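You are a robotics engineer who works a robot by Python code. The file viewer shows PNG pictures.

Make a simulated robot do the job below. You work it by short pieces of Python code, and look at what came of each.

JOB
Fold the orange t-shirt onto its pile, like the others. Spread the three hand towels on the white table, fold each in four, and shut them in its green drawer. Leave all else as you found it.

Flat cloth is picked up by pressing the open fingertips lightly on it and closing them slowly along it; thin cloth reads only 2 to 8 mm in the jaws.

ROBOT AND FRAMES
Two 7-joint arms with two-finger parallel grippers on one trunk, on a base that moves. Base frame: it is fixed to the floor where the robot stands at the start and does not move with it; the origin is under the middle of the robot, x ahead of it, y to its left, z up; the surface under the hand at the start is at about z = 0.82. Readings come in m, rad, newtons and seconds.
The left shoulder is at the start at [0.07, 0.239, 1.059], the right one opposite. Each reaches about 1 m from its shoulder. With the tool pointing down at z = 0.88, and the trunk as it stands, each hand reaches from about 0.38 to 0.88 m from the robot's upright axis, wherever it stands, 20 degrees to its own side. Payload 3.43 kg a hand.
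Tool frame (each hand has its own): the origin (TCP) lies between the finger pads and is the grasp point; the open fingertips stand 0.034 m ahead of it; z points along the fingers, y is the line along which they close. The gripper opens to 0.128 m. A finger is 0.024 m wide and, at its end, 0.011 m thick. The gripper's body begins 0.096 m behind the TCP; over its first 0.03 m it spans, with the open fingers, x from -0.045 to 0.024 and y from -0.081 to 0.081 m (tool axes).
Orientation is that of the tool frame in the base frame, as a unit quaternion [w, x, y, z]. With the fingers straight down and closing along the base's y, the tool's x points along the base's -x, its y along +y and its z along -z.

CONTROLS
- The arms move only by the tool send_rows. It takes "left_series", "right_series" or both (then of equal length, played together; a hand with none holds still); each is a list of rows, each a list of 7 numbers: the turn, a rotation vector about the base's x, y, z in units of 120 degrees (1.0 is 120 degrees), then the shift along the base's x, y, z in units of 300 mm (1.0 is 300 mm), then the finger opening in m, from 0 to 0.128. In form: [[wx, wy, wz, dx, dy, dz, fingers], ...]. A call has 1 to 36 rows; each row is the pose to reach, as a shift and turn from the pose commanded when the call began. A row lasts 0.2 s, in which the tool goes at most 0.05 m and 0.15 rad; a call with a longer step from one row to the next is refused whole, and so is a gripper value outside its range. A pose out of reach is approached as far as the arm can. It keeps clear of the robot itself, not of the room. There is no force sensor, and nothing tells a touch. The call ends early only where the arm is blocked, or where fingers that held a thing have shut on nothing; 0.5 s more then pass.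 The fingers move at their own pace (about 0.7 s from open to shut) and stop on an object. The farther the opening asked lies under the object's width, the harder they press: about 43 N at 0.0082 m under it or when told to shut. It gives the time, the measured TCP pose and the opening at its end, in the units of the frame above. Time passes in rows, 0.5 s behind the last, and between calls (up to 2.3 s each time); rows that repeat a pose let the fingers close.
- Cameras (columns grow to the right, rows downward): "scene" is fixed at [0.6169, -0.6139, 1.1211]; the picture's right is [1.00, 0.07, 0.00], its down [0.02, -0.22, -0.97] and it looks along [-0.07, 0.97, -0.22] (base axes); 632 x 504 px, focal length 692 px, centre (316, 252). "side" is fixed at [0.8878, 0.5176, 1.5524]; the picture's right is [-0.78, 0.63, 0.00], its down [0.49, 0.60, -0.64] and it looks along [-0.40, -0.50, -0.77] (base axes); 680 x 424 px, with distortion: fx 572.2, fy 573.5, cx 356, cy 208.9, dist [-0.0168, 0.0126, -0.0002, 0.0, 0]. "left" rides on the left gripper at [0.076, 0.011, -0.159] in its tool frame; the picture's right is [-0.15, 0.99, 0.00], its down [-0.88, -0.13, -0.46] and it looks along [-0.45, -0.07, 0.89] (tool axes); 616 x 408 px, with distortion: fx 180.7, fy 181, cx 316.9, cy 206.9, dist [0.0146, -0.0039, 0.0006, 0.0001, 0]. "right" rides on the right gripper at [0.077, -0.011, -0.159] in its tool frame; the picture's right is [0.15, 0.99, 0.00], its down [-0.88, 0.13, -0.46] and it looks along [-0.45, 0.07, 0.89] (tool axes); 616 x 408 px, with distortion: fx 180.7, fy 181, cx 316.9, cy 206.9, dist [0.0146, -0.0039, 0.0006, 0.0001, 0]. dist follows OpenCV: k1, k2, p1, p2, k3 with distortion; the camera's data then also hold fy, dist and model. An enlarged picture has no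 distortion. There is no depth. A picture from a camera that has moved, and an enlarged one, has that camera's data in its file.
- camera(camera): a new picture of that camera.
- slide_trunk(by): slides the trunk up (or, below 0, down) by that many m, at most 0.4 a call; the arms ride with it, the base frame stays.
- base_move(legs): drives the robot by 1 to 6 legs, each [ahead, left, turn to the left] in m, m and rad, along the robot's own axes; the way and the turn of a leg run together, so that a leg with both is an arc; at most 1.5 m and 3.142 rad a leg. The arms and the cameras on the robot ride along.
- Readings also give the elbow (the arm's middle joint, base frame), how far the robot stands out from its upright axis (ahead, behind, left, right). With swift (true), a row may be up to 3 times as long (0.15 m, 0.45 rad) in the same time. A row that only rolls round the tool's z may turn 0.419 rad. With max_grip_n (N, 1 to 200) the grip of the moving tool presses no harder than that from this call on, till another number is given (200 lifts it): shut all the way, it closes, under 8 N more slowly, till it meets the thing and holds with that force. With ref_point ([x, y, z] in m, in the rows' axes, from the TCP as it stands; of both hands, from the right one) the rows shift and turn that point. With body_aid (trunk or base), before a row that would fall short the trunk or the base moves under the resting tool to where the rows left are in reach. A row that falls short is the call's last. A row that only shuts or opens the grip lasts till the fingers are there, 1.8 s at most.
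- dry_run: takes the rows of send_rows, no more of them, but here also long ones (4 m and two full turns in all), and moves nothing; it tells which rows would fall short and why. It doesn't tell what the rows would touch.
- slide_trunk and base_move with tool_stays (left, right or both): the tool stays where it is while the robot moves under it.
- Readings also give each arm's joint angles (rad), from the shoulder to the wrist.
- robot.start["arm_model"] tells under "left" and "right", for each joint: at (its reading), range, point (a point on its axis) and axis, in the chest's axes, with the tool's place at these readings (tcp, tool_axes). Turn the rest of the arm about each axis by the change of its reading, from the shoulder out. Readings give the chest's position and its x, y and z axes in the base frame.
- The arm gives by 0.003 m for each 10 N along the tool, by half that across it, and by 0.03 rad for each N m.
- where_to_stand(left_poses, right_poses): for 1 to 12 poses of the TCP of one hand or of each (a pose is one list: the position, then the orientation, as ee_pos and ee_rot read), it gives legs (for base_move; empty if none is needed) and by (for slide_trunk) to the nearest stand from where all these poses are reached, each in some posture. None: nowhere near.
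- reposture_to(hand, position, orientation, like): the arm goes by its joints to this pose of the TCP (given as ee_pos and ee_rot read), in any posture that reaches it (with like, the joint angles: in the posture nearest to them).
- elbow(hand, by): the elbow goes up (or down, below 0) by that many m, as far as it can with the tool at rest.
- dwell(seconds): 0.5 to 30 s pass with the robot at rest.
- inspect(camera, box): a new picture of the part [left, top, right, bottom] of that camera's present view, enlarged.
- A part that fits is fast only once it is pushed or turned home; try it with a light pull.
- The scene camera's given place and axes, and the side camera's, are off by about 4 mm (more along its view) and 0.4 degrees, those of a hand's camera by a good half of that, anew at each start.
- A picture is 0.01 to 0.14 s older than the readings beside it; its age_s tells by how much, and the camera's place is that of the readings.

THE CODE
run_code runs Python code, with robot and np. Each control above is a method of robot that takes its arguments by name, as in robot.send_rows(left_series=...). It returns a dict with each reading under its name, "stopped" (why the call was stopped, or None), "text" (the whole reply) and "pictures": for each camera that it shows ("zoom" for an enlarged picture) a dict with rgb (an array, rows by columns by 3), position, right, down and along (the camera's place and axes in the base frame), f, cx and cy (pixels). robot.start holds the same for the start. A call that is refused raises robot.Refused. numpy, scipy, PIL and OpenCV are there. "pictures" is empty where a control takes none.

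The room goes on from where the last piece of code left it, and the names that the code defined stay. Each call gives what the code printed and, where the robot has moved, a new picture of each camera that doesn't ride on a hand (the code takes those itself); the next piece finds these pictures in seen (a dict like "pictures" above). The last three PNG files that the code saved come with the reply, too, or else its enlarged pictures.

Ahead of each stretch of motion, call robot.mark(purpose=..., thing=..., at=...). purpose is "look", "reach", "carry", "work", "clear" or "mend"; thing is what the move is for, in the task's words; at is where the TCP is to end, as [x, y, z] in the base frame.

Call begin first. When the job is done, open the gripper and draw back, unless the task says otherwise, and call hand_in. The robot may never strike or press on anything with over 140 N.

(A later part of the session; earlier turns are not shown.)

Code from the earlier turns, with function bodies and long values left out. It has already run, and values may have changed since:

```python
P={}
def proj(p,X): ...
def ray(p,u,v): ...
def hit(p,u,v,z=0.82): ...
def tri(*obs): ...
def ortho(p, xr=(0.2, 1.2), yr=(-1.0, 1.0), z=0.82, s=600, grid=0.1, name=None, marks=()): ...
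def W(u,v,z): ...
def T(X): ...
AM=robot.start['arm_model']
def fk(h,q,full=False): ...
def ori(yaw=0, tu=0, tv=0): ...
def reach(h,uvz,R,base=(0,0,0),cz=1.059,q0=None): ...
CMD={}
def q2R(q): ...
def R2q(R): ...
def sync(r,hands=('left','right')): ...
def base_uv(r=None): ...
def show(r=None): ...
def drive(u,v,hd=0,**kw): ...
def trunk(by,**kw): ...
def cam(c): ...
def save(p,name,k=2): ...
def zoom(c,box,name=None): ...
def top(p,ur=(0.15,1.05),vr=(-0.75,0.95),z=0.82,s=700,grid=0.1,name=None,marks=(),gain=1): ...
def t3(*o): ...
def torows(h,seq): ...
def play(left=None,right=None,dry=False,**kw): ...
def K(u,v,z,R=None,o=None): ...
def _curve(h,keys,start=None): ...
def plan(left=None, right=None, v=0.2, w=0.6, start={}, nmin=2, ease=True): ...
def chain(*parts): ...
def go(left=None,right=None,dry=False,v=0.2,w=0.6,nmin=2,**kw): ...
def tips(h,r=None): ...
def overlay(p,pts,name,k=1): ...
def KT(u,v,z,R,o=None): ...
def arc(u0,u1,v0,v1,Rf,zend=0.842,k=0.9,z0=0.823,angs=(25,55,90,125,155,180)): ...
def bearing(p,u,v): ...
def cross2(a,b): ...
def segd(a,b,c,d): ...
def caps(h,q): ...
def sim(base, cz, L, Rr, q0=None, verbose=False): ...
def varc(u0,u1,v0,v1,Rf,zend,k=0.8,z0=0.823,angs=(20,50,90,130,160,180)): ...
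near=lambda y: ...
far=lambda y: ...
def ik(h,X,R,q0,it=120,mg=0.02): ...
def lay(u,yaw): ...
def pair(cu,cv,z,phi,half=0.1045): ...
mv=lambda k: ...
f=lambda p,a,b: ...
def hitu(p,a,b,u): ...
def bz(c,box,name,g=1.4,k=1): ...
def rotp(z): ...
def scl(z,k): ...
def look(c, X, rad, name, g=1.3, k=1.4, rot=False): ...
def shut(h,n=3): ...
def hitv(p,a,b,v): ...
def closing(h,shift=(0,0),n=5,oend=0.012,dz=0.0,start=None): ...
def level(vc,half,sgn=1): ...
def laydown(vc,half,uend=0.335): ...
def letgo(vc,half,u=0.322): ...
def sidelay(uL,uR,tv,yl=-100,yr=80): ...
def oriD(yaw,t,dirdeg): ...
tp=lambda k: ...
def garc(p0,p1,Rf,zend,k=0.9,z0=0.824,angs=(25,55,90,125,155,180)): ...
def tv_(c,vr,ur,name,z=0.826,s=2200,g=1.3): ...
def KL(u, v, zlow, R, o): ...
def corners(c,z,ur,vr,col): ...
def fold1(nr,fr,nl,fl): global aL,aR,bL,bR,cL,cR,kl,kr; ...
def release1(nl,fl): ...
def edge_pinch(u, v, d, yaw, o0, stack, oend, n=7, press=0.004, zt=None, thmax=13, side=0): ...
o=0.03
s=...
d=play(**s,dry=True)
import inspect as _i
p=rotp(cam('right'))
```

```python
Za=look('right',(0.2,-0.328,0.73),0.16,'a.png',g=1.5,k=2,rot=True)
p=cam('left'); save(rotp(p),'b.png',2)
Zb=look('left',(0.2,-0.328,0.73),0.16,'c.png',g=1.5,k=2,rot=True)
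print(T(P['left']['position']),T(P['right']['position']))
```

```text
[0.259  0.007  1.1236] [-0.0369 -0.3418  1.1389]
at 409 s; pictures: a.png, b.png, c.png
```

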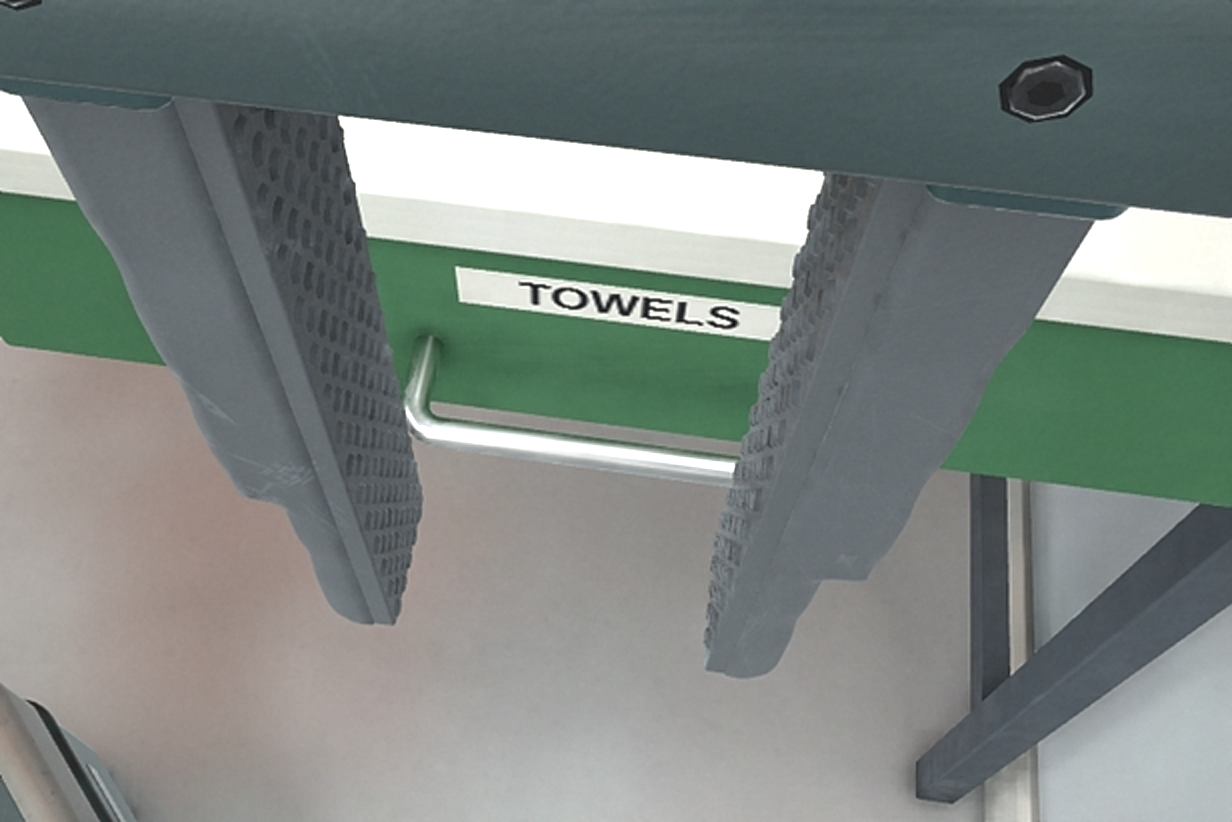

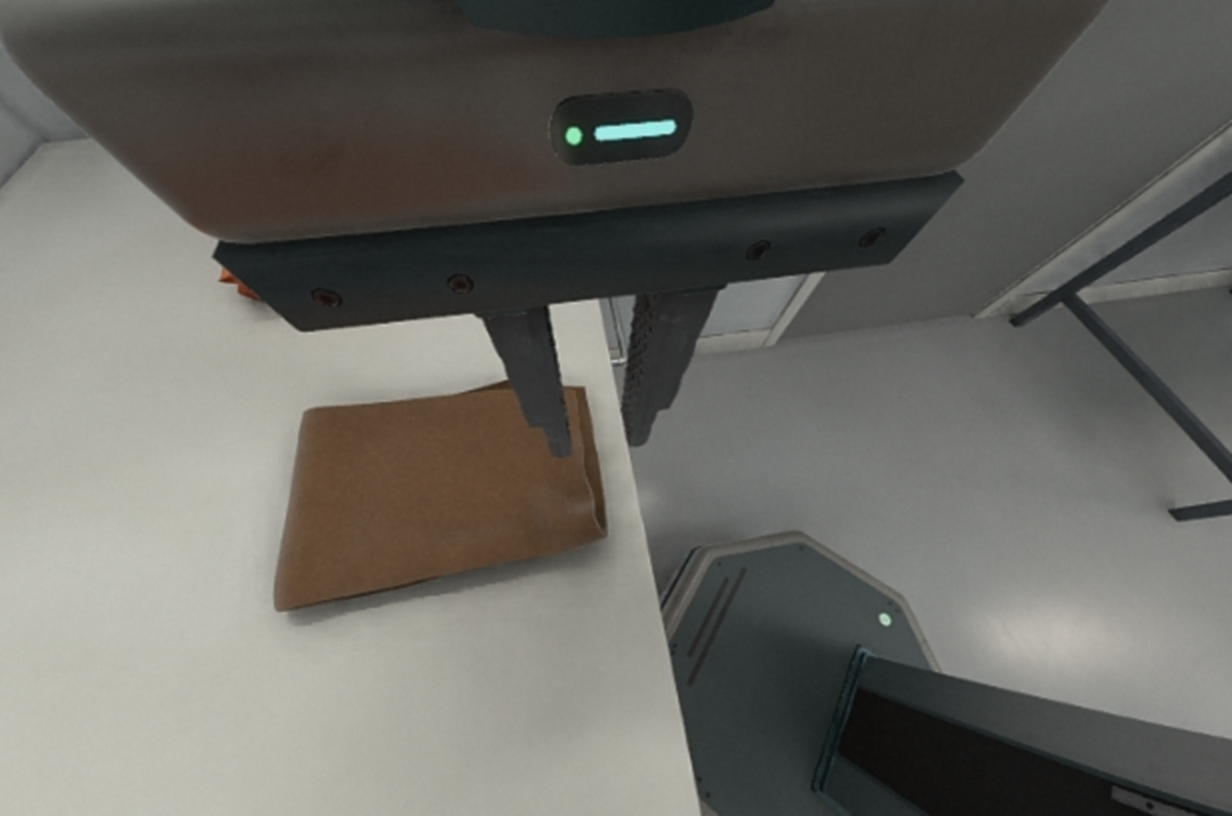

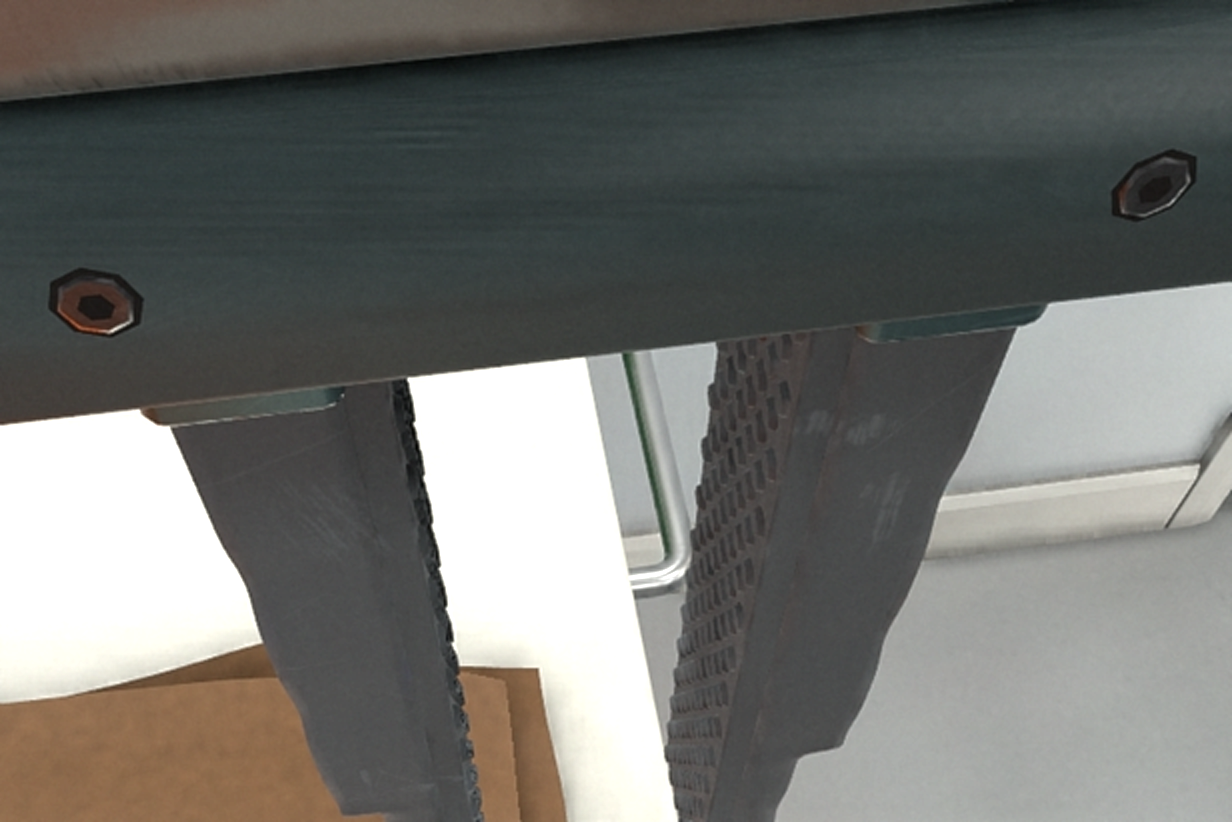

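```python
X,e=t3((Za,422,424),(Zb,675,575)); print('bend',X,e)
z=X[2]
for a,b in [(500,441),(600,454),(720,469)]: print('bar R',T(hit(Za,a,b,z)))
for a,b in [(636,360),(655,440),(675,530)]: print('bar L',T(hit(Zb,a,b,z)))
print('bar w', np.linalg.norm(hit(Za,600,441,z)-hit(Za,598,467,z))*0.85, np.linalg.norm(hit(Zb,641,440,z)-hit(Zb,669,437,z)))
print('post foot',T(hit(Za,428,340,z)))
uf=T(hit(Za,428,340,z))[0]
print('front bottom',hitu(Za,5,345,uf),hitu(Za,600,425,uf),hitu(Za,1200,503,uf))
print('front top visible',hitu(Za,600,266,uf))
print('table edge top',T(hit(Za,600,222,0.821)),'bottom',hitu(Za,600,266,0.22), T(hit(Zb,610,500,0.821)))
print('label',hitu(Za,455,267,uf),hitu(Za,458,302,uf))
pr=scl(rotp(P['right']),2)
print('front corners',hitu(pr,434,365,uf),hitu(pr,400,317,uf),hitu(pr,818,414,uf),hitu(pr,865,375,uf))
show()
```

```text
bend [ 0.1879 -0.2534  0.7186] [0.0003, 0.0003]
bar R [ 0.1846 -0.2854  0.7186]
bar R [ 0.1847 -0.3253  0.7186]
bar R [ 0.1849 -0.3725  0.7186]
bar L [ 0.1853 -0.3597  0.7186]
bar L [ 0.1847 -0.3176  0.7186]
bar L [ 0.1845 -0.2738  0.7186]
bar w 0.00986175805141728 0.011229430131874456
post foot [ 0.2271 -0.2479  0.7186]
front bottom [ 0.2271 -0.0435  0.6689] [ 0.2271 -0.3213  0.6657] [ 0.2271 -0.5833  0.6651]
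front top visible [ 0.2271 -0.3177  0.7829]
table edge top [ 0.2166 -0.3179  0.821 ] bottom [ 0.22   -0.3183  0.7925] [ 0.22   -0.2159  0.821 ]
label [ 0.2271 -0.2634  0.7717] [ 0.2271 -0.2628  0.7489]
front corners [ 0.2271 -0.0451  0.6667] [ 0.2271 -0.0477  0.7789] [ 0.2271 -0.6186  0.6682] [ 0.2271 -0.616   0.7743]
t 408.9 stopped None base [ -0.098   0.232 -44.368] chest z 1.2354
  left [ 0.2493 -0.0693  0.9641] cmd [ 0.25  -0.07   0.964] rot err 0.006 open 0.0301 q [ 1.63  0.36 -1.74  2.11  1.54 -1.42  0.95] elbow [0.5  0.16 1.25]
  right [ 0.04   -0.3299  0.9797] cmd [ 0.04 -0.33  0.98] rot err 0.004 open 0.0491 q [ 1.76  1.03 -1.86  2.16  1.58 -1.41  0.34] elbow [-0.29 -0.41  1.27]
at 409 s; pictures: none, as the robot has not moved
```

```python
print(np.round(AM['right']['range'],2)); print(np.round(AM['left']['range'],2))
HB=np.array([0.185,-0.328,0.7186])
def hk(yaw,tu,du=0,back=0,o=0.04,dz=0):
    R=ori(yaw,tu,0); return (W(HB[0]+du,HB[1],HB[2]+dz)-R[:,2]*(0.014+back),R,o)
b0=base_uv(); 
for yaw in (90,-90):
  for tu in (45,60,80):
    s=chain(dict(right=[hk(yaw,tu,back=0.07),hk(yaw,tu)]),dict(right=[hk(yaw,tu,du=-0.36)]))['right']
    w,q=sim(b0,1.235,[CMD['left']]*len(s),s); print(yaw,tu,len(s),w,q['right'].round(2))
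```

```text
[[-1.15  2.97]
 [-0.4   2.57]
 [-2.57  2.57]
 [ 0.03  2.51]
 [-2.86  2.86]
 [-2.01  2.01]
 [-3.    3.  ]]
[[-1.15  2.97]
 [-0.4   2.57]
 [-2.57  2.57]
 [ 0.03  2.51]
 [-2.86  2.86]
 [-2.01  2.01]
 [-3.    3.  ]]
90 45 28 {'err': 0.0, 'gap': 0.164, 'chest': 0.23, 'vmin': -0.473, 'umax': 0.56, 'q4lo': 1.791, 'q4hi': 2.319, 'q6': 1.415, 'q7': 0.923} [-0.93  1.41 -0.09  1.91 -0.1   0.17 -0.67]
90 60 28 {'err': 0.0, 'gap': 0.164, 'chest': 0.23, 'vmin': -0.473, 'umax': 0.56, 'q4lo': 1.718, 'q4hi': 2.358, 'q6': 1.415, 'q7': 0.923} [-0.83  0.99  0.14  1.74 -0.66  0.59 -0.35]
90 80 30 {'err': 0.0, 'gap': 0.163, 'chest': 0.23, 'vmin': -0.473, 'umax': 0.56, 'q4lo': 1.453, 'q4hi': 2.352, 'q6': 1.415, 'q7': 1.526} [ 0.51  1.28 -2.    1.45 -2.21 -1.23  1.53]
-90 45 28 {'err': 0.0, 'gap': 0.166, 'chest': 0.23, 'vmin': -0.473, 'umax': 0.56, 'q4lo': 1.792, 'q4hi': 2.138, 'q6': 1.415, 'q7': 2.212} [-0.55  1.53 -0.58  1.91  0.7   0.22  1.72]
-90 60 28 {'err': 0.0, 'gap': 0.167, 'chest': 0.23, 'vmin': -0.473, 'umax': 0.56, 'q4lo': 1.718, 'q4hi': 2.136, 'q6': 1.415, 'q7': 1.707} [-0.09  1.46 -1.15  1.74  0.75  0.62  1.63]
-90 80 30 {'err': 0.0, 'gap': 0.168, 'chest': 0.23, 'vmin': -0.473, 'umax': 0.56, 'q4lo': 1.455, 'q4hi': 2.134, 'q6': 1.415, 'q7': 0.923} [-0.66  0.87  0.02  1.46  2.84 -0.96 -0.75]
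at 409 s; pictures: none, as the robot has not moved
```

```python
R0_=CMD['right'][1]
for yaw,tu in ((90,55),(90,65)):
    s=chain(dict(right=[K(0.05,-0.329,0.86,ori(55,25,0),0.04),hk(yaw,tu,back=0.055)]),dict(right=[hk(yaw,tu)]),dict(right=[hk(yaw,tu,du=-0.38)]))
    print(len(s['right'])); play(**s,dry=True)
```

```text
31
every row is in reach
32
every row is in reach
at 409 s; pictures: scene, side
```

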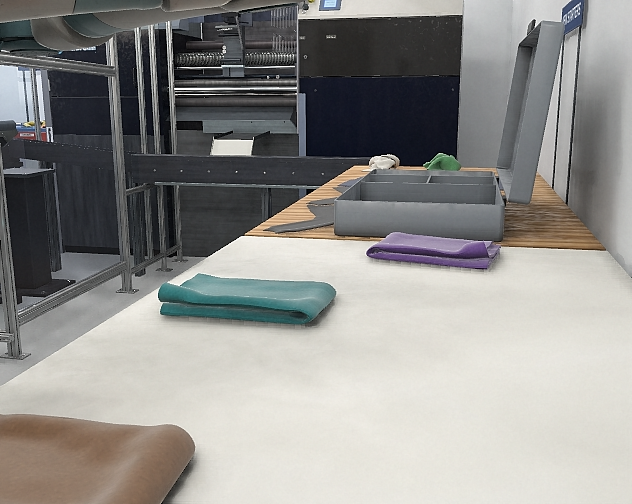

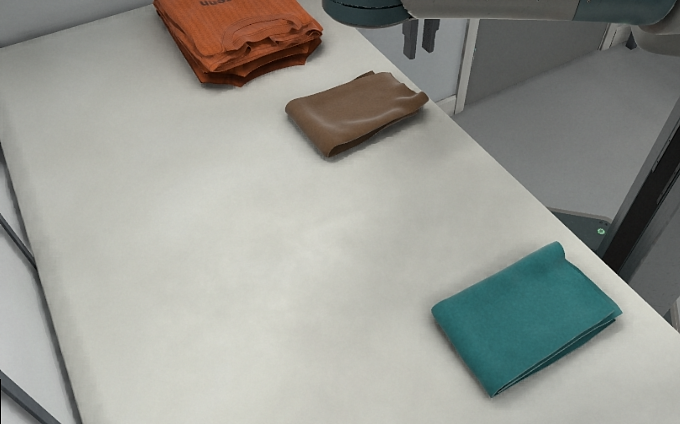

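```python
k=hk(90,60,o=0.038)
robot.mark(purpose='reach',thing='handle of the green drawer',at=k[0].tolist())
r=go(right=[K(0.05,-0.329,0.86,ori(55,25,0),0.04),hk(90,60,back=0.045,o=0.038)],v=0.2,w=0.65); show()
p=cam('right'); save(rotp(p),'a.png',2)
Zc=look('right',HB,0.08,'b.png',g=1.4,k=2,rot=True)
print([np.round(proj(Zc,W(0.185,v,0.7186))) for v in (-0.27,-0.328,-0.39)])
```

```text
t 412.5 stopped None base [ -0.098   0.232 -44.368] chest z 1.2378
  left [ 0.2495 -0.0693  0.964 ] cmd [ 0.25  -0.07   0.964] rot err 0.006 open 0.0301 q [ 1.63  0.36 -1.74  2.1   1.53 -1.42  0.94] elbow [0.5  0.16 1.25]
  right [ 0.1336 -0.3276  0.7475] cmd [ 0.1339 -0.328   0.7481] rot err 0.005 open 0.0402 q [ 0.61  1.04 -1.38  1.83 -0.3  -0.13 -0.31] elbow [-0.36 -0.34  1.04]
[array([652., 155.]), array([613., 406.]), array([560., 747.])]
at 413 s; pictures: scene, side, a.png, b.png
```

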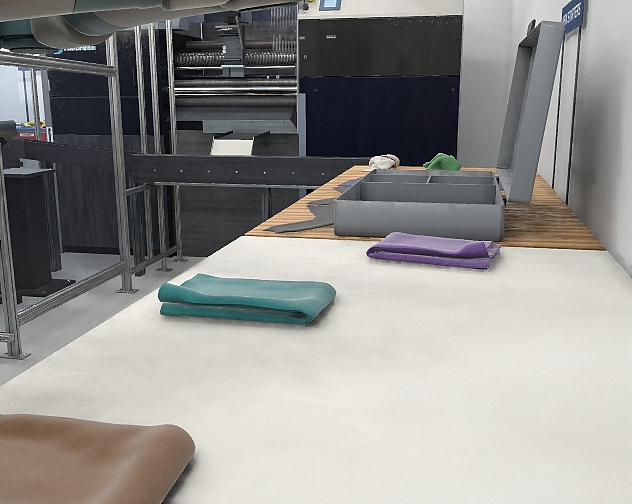

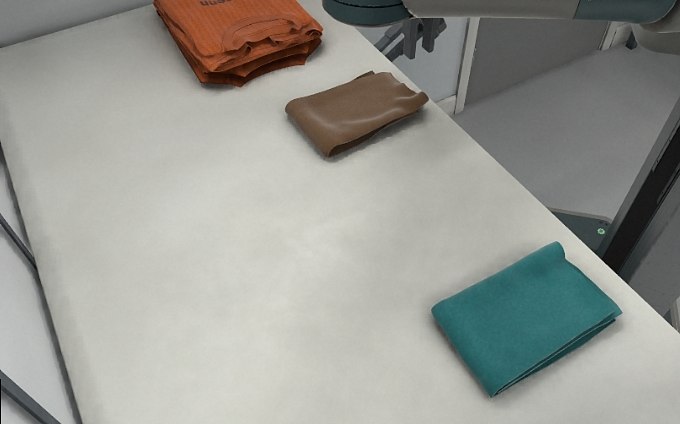

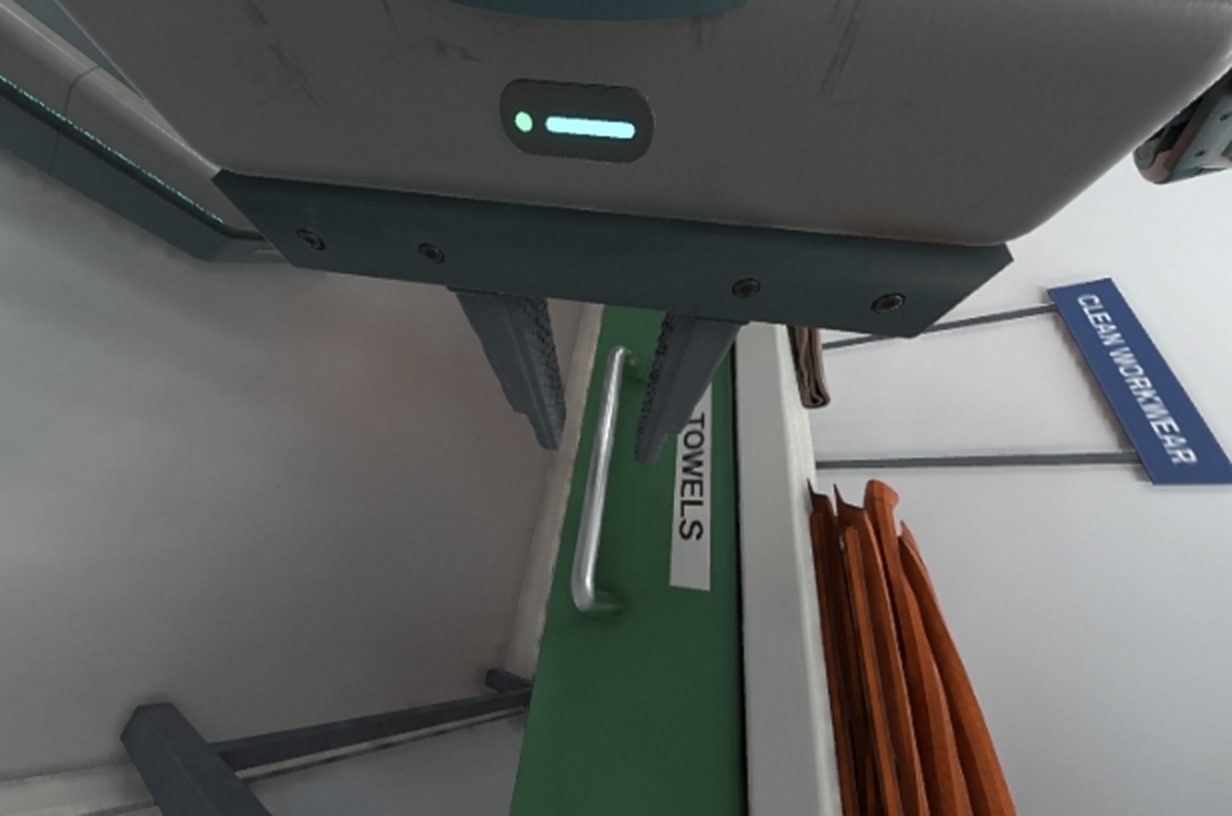

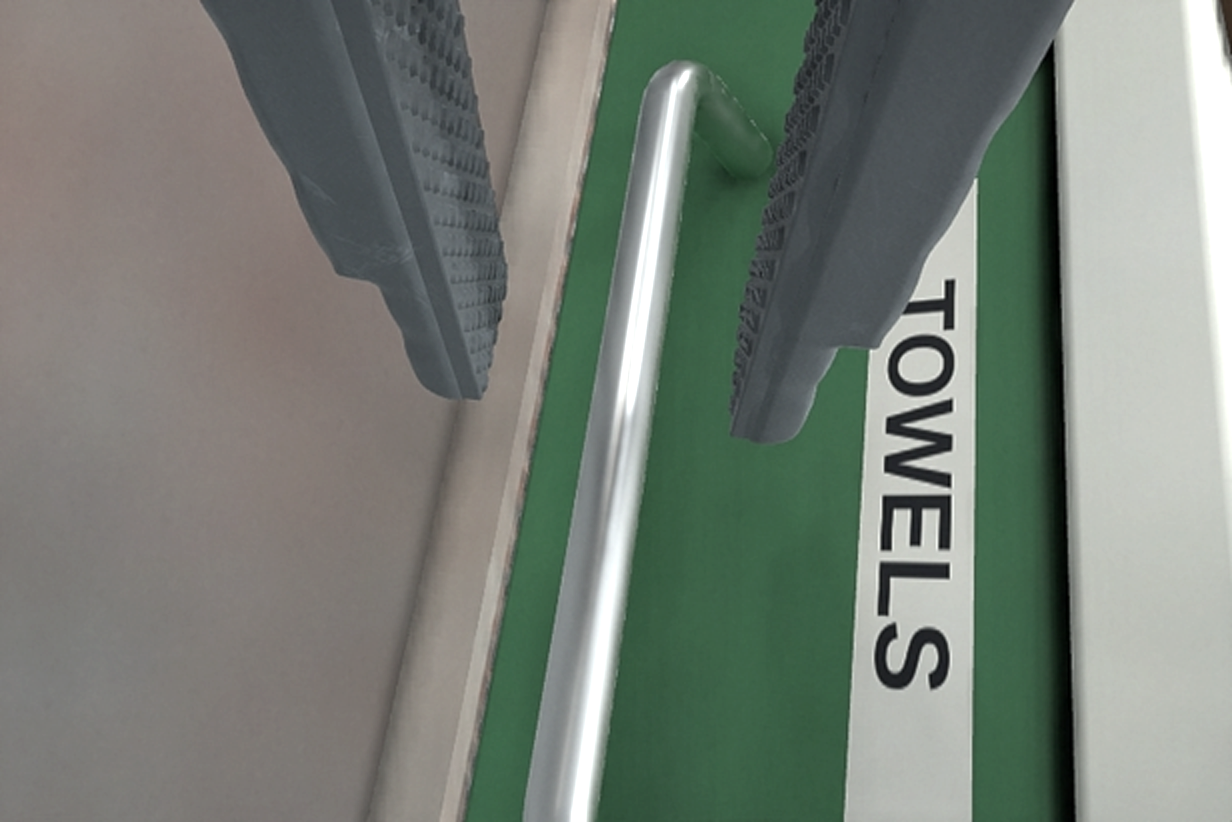

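```python
SHUT_REF=(P['right'],Zc)
HB[2]=0.7198
k=hk(90,60,o=0.038)
s=plan(right=[k],v=0.12)['right']; s+=[(k[0],k[1],0.0)]
r=play(right=s); show()
if 0.005<r['right_opening']<0.016:
    k2=hk(90,60,du=-0.22,o=0.0)
    robot.mark(purpose='work',thing='green drawer (pull open)',at=k2[0].tolist())
    r=go(right=[k2],v=0.11); show()
save(rotp(cam('left')),'a.png',2); save(rotp(cam('right')),'b.png',2)
```

```text
t 414.0 stopped None base [ -0.098   0.232 -44.368] chest z 1.2378
  left [ 0.2496 -0.0693  0.9639] cmd [ 0.25  -0.07   0.964] rot err 0.006 open 0.0301 q [ 1.63  0.36 -1.74  2.1   1.53 -1.42  0.95] elbow [0.5  0.16 1.25]
  right [ 0.1733 -0.3274  0.7266] cmd [ 0.1729 -0.328   0.7268] rot err 0.003 open 0.0115 q [ 0.65  0.94 -1.42  1.73 -0.28 -0.13 -0.32] elbow [-0.32 -0.34  1.02]
t 416.8 stopped None base [ -0.098   0.233 -44.311] chest z 1.2377
  left [ 0.2501 -0.0698  0.9637] cmd [ 0.25  -0.07   0.964] rot err 0.005 open 0.0301 q [ 1.62  0.36 -1.74  2.1   1.54 -1.42  0.94] elbow [0.5  0.16 1.25]
  right [-0.0402 -0.327   0.7266] cmd [-0.0471 -0.328   0.7268] rot err 0.009 open 0.0117 q [-0.28  1.16 -0.54  1.84 -0.36  0.2  -0.49] elbow [-0.5  -0.25  1.05]
at 417 s; pictures: scene, side, a.png, b.png
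```

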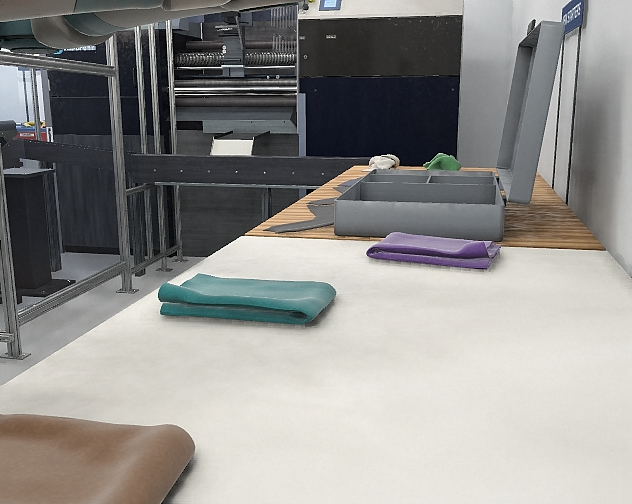

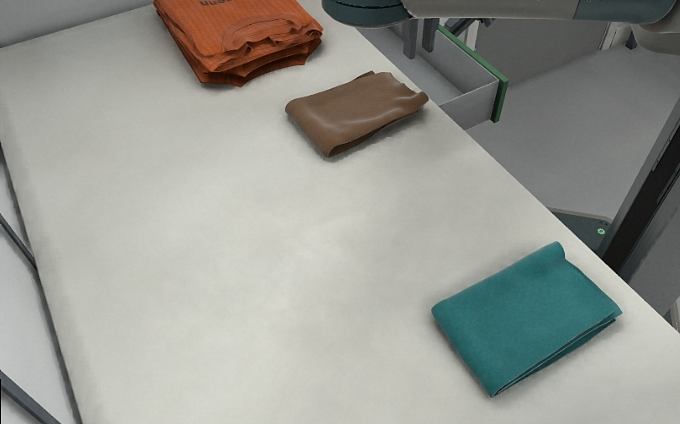

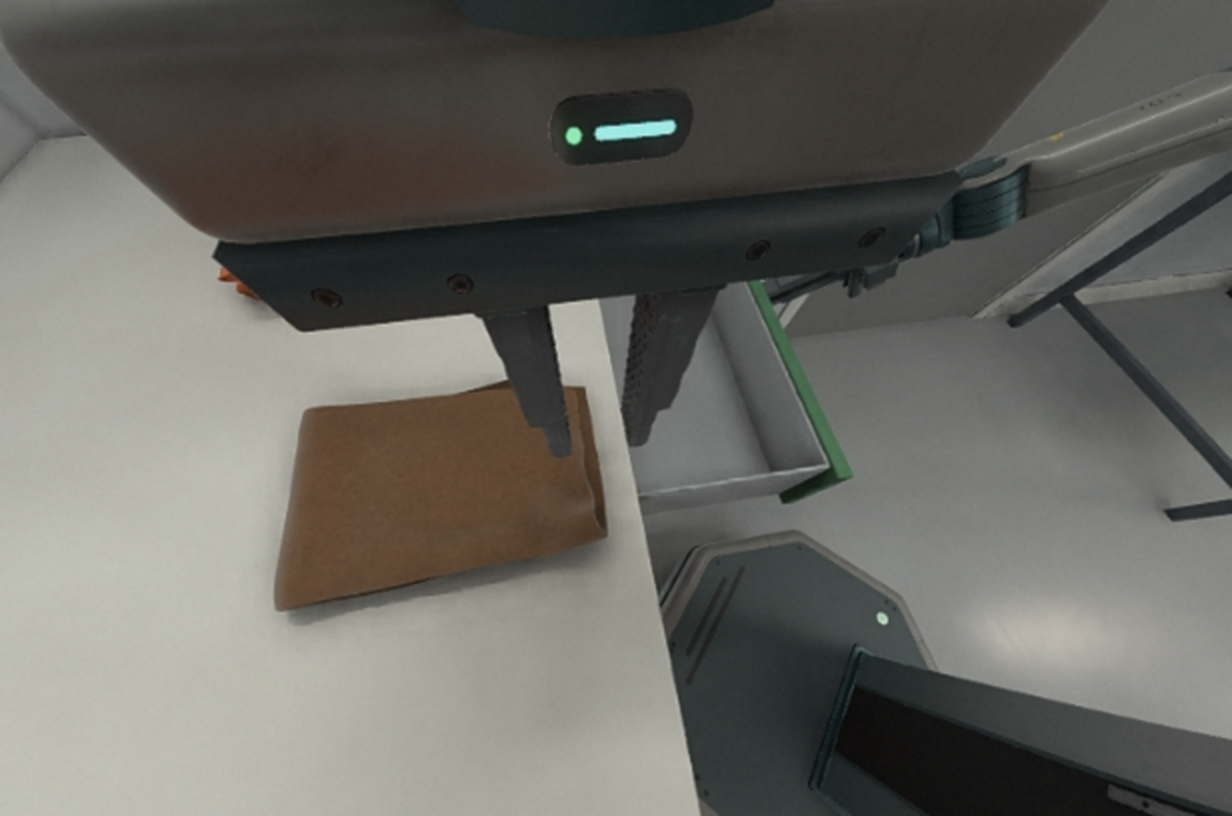

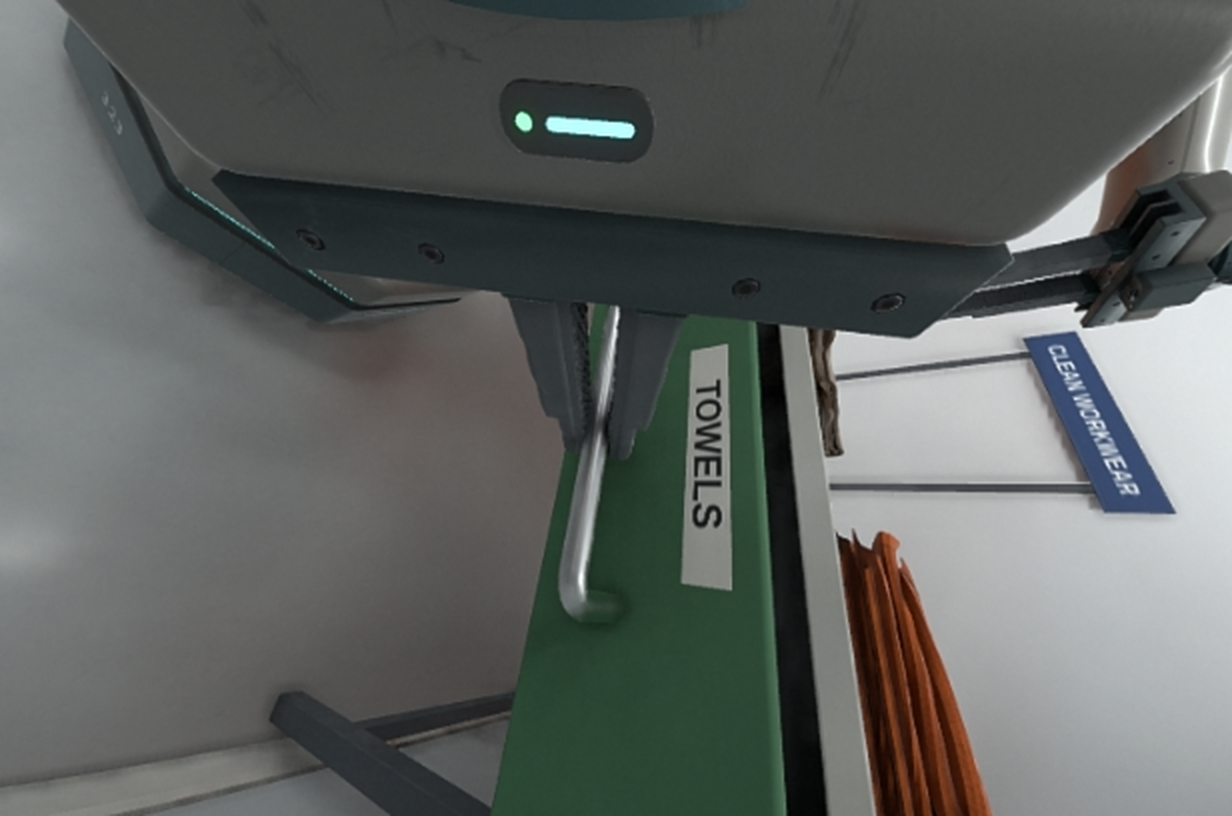

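```python
Zd=look('left',(0.11,-0.17,0.72),0.17,'a.png',g=1.6,k=2,rot=True)
Ze=look('side',(0.08,-0.2,0.74),0.15,'b.png',g=1.6,k=1.8)
Zf=look('right',(0.1,-0.42,0.79),0.12,'c.png',g=3.5,k=2,rot=True)
print(T(P['right']['position']))
```

```text
[-0.1735 -0.4037  0.8148]
at 417 s; pictures: a.png, b.png, c.png
```

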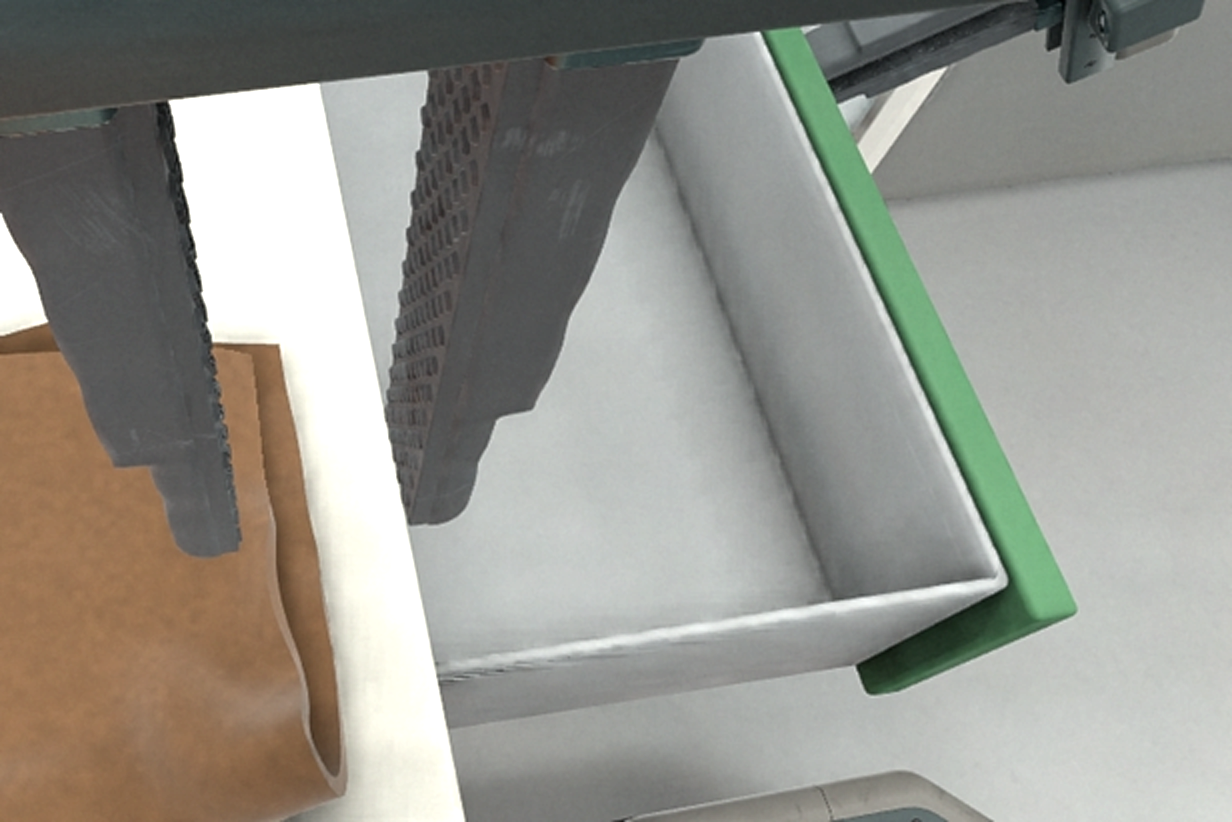

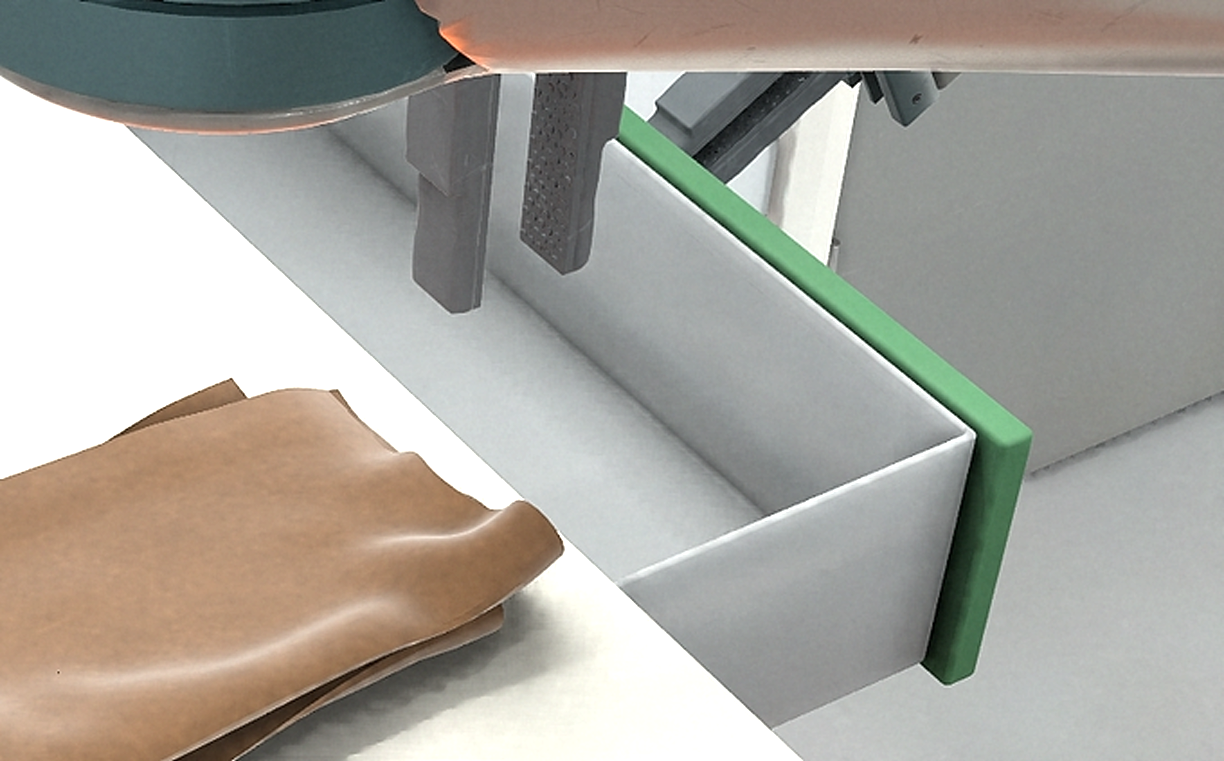

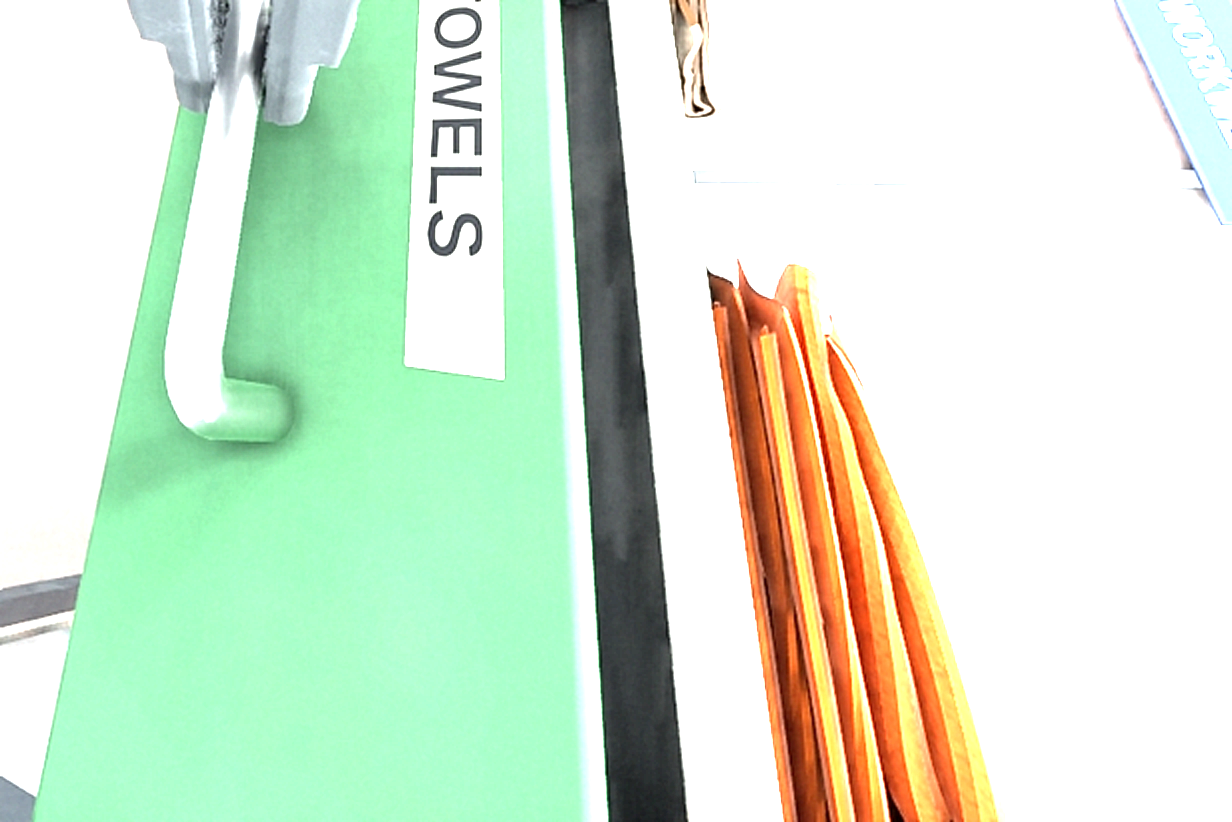

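```python
X,e=t3((Zd,1003,580),(Ze,972,435)); print('box corner top',X,e)
X2,e=t3((Zd,1076,612),(Ze,1031,432)); print('front corner top',X2,e)
X3,e=t3((Zd,857,666),(Ze,922,662)); print('box corner bottom',X3,e)
print('floor line',hitu(Zd,760,410,X[0]+0.004),hitu(Ze,640,410,X[0]+0.004))
robot.mark(purpose='work',thing='green drawer (pull open)',at=hk(90,60,du=-0.345)[0].tolist())
du=-0.22
while du>-0.34:
    du-=0.025
    r=go(right=[hk(90,60,du=du,o=0.0)],v=0.12,nmin=1)
    lag=T(r['right_ee_pos'])[0]-T(hk(90,60,du=du)[0])[0]; print(round(du,3),'lag %.4f'%lag,r['right_opening'],r['time'])
    if lag>0.0115 or r['stopped']: break
show()
save(rotp(cam('left')),'a.png',2); save(rotp(cam('right')),'b.png',2)
```

```text
box corner top [ 0.025  -0.0635  0.7825] [0.0009, 0.0009]
front corner top [ 0.0099 -0.0494  0.787 ] [0.0008, 0.0008]
box corner bottom [ 0.0272 -0.0595  0.6769] [0.0006, 0.0006]
floor line [ 0.029  -0.1773  0.677 ] [ 0.029  -0.2411  0.681 ]
-0.245 lag 0.0064 0.0117 417.8
-0.27 lag 0.0059 0.0117 418.9
-0.295 lag 0.0063 0.0117 419.9
-0.32 lag 0.0065 0.0117 420.9
-0.345 lag 0.0062 0.0117 421.9
t 421.9 stopped None base [ -0.098   0.232 -44.311] chest z 1.2378
  left [ 0.2497 -0.0696  0.9639] cmd [ 0.25  -0.07   0.964] rot err 0.004 open 0.0301 q [ 1.62  0.36 -1.74  2.1   1.54 -1.42  0.94] elbow [0.5  0.16 1.25]
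  right [-0.1659 -0.3269  0.7266] cmd [-0.1721 -0.328   0.7268] rot err 0.009 open 0.0117 q [-0.8   1.14 -0.06  1.76 -0.25  0.47 -0.68] elbow [-0.56 -0.19  1.09]
at 422 s; pictures: scene, side, a.png, b.png
```

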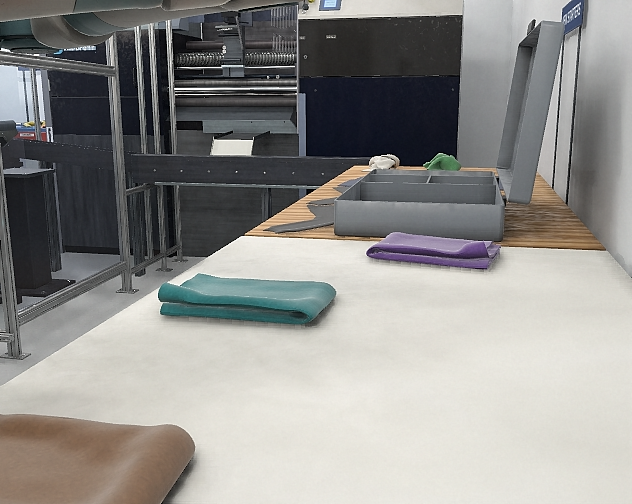

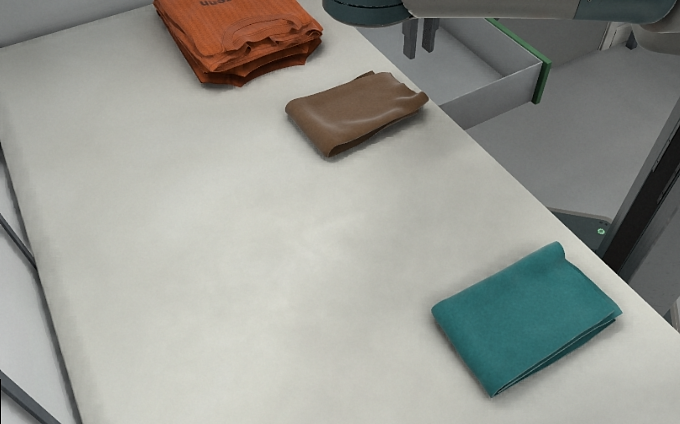

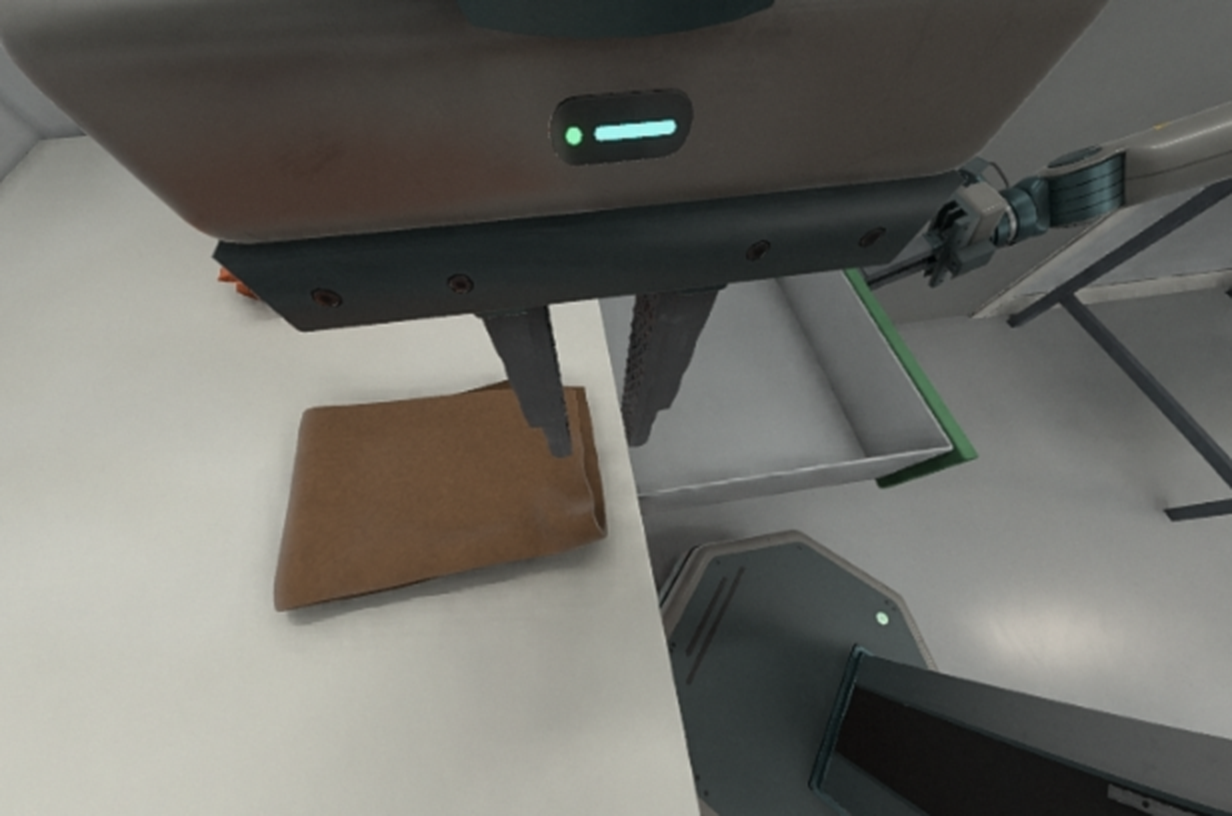

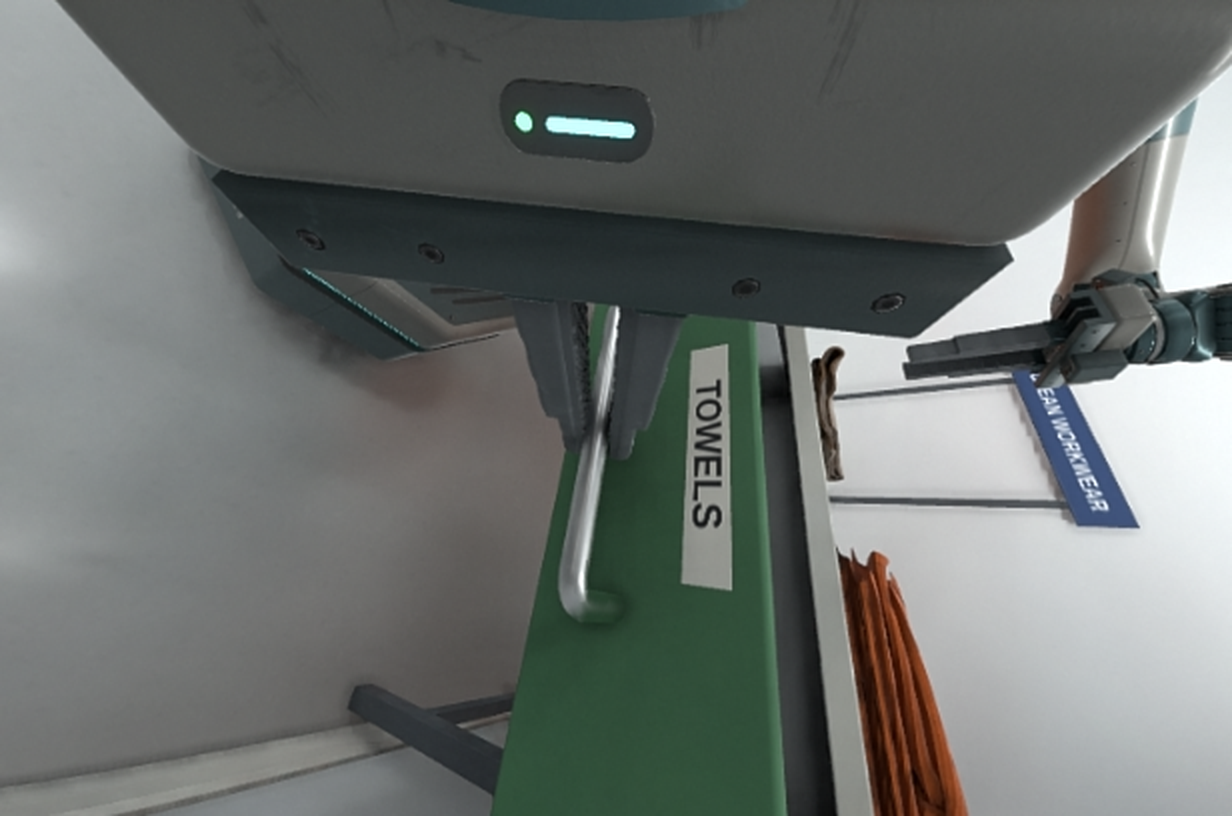

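```python
Zf=look('right',(0.25,-0.2,0.75),0.2,'c.png',g=2.2,k=2,rot=True)
Zd=look('left',(0.05,-0.17,0.72),0.2,'a.png',g=1.6,k=2,rot=True)
tv_('left',(-0.25,0.08),(0.2,0.58),'b.png',z=0.84)
print(corners('left',0.838,(0.2,0.58),(-0.25,0.08),'brown'))
cam('side'); print(corners('side',0.838,(0.2,0.58),(-0.22,0.08),'brown'), corners('side',0.838,(0.2,0.58),(0.25,0.58),'teal'))
```

```text
{'nr': array([ 0.25 , -0.154]), 'fr': array([ 0.491, -0.166]), 'nl': array([ 0.251, -0.025]), 'fl': array([ 0.479, -0.012])}
{'nr': array([ 0.254, -0.148]), 'fr': array([ 0.476, -0.169]), 'nl': array([ 0.238, -0.037]), 'fl': array([ 0.481, -0.005])} {'nr': array([0.265, 0.345]), 'fr': array([0.503, 0.34 ]), 'nl': array([0.274, 0.483]), 'fl': array([0.512, 0.48 ])}
at 422 s; pictures: c.png, a.png, b.png
```

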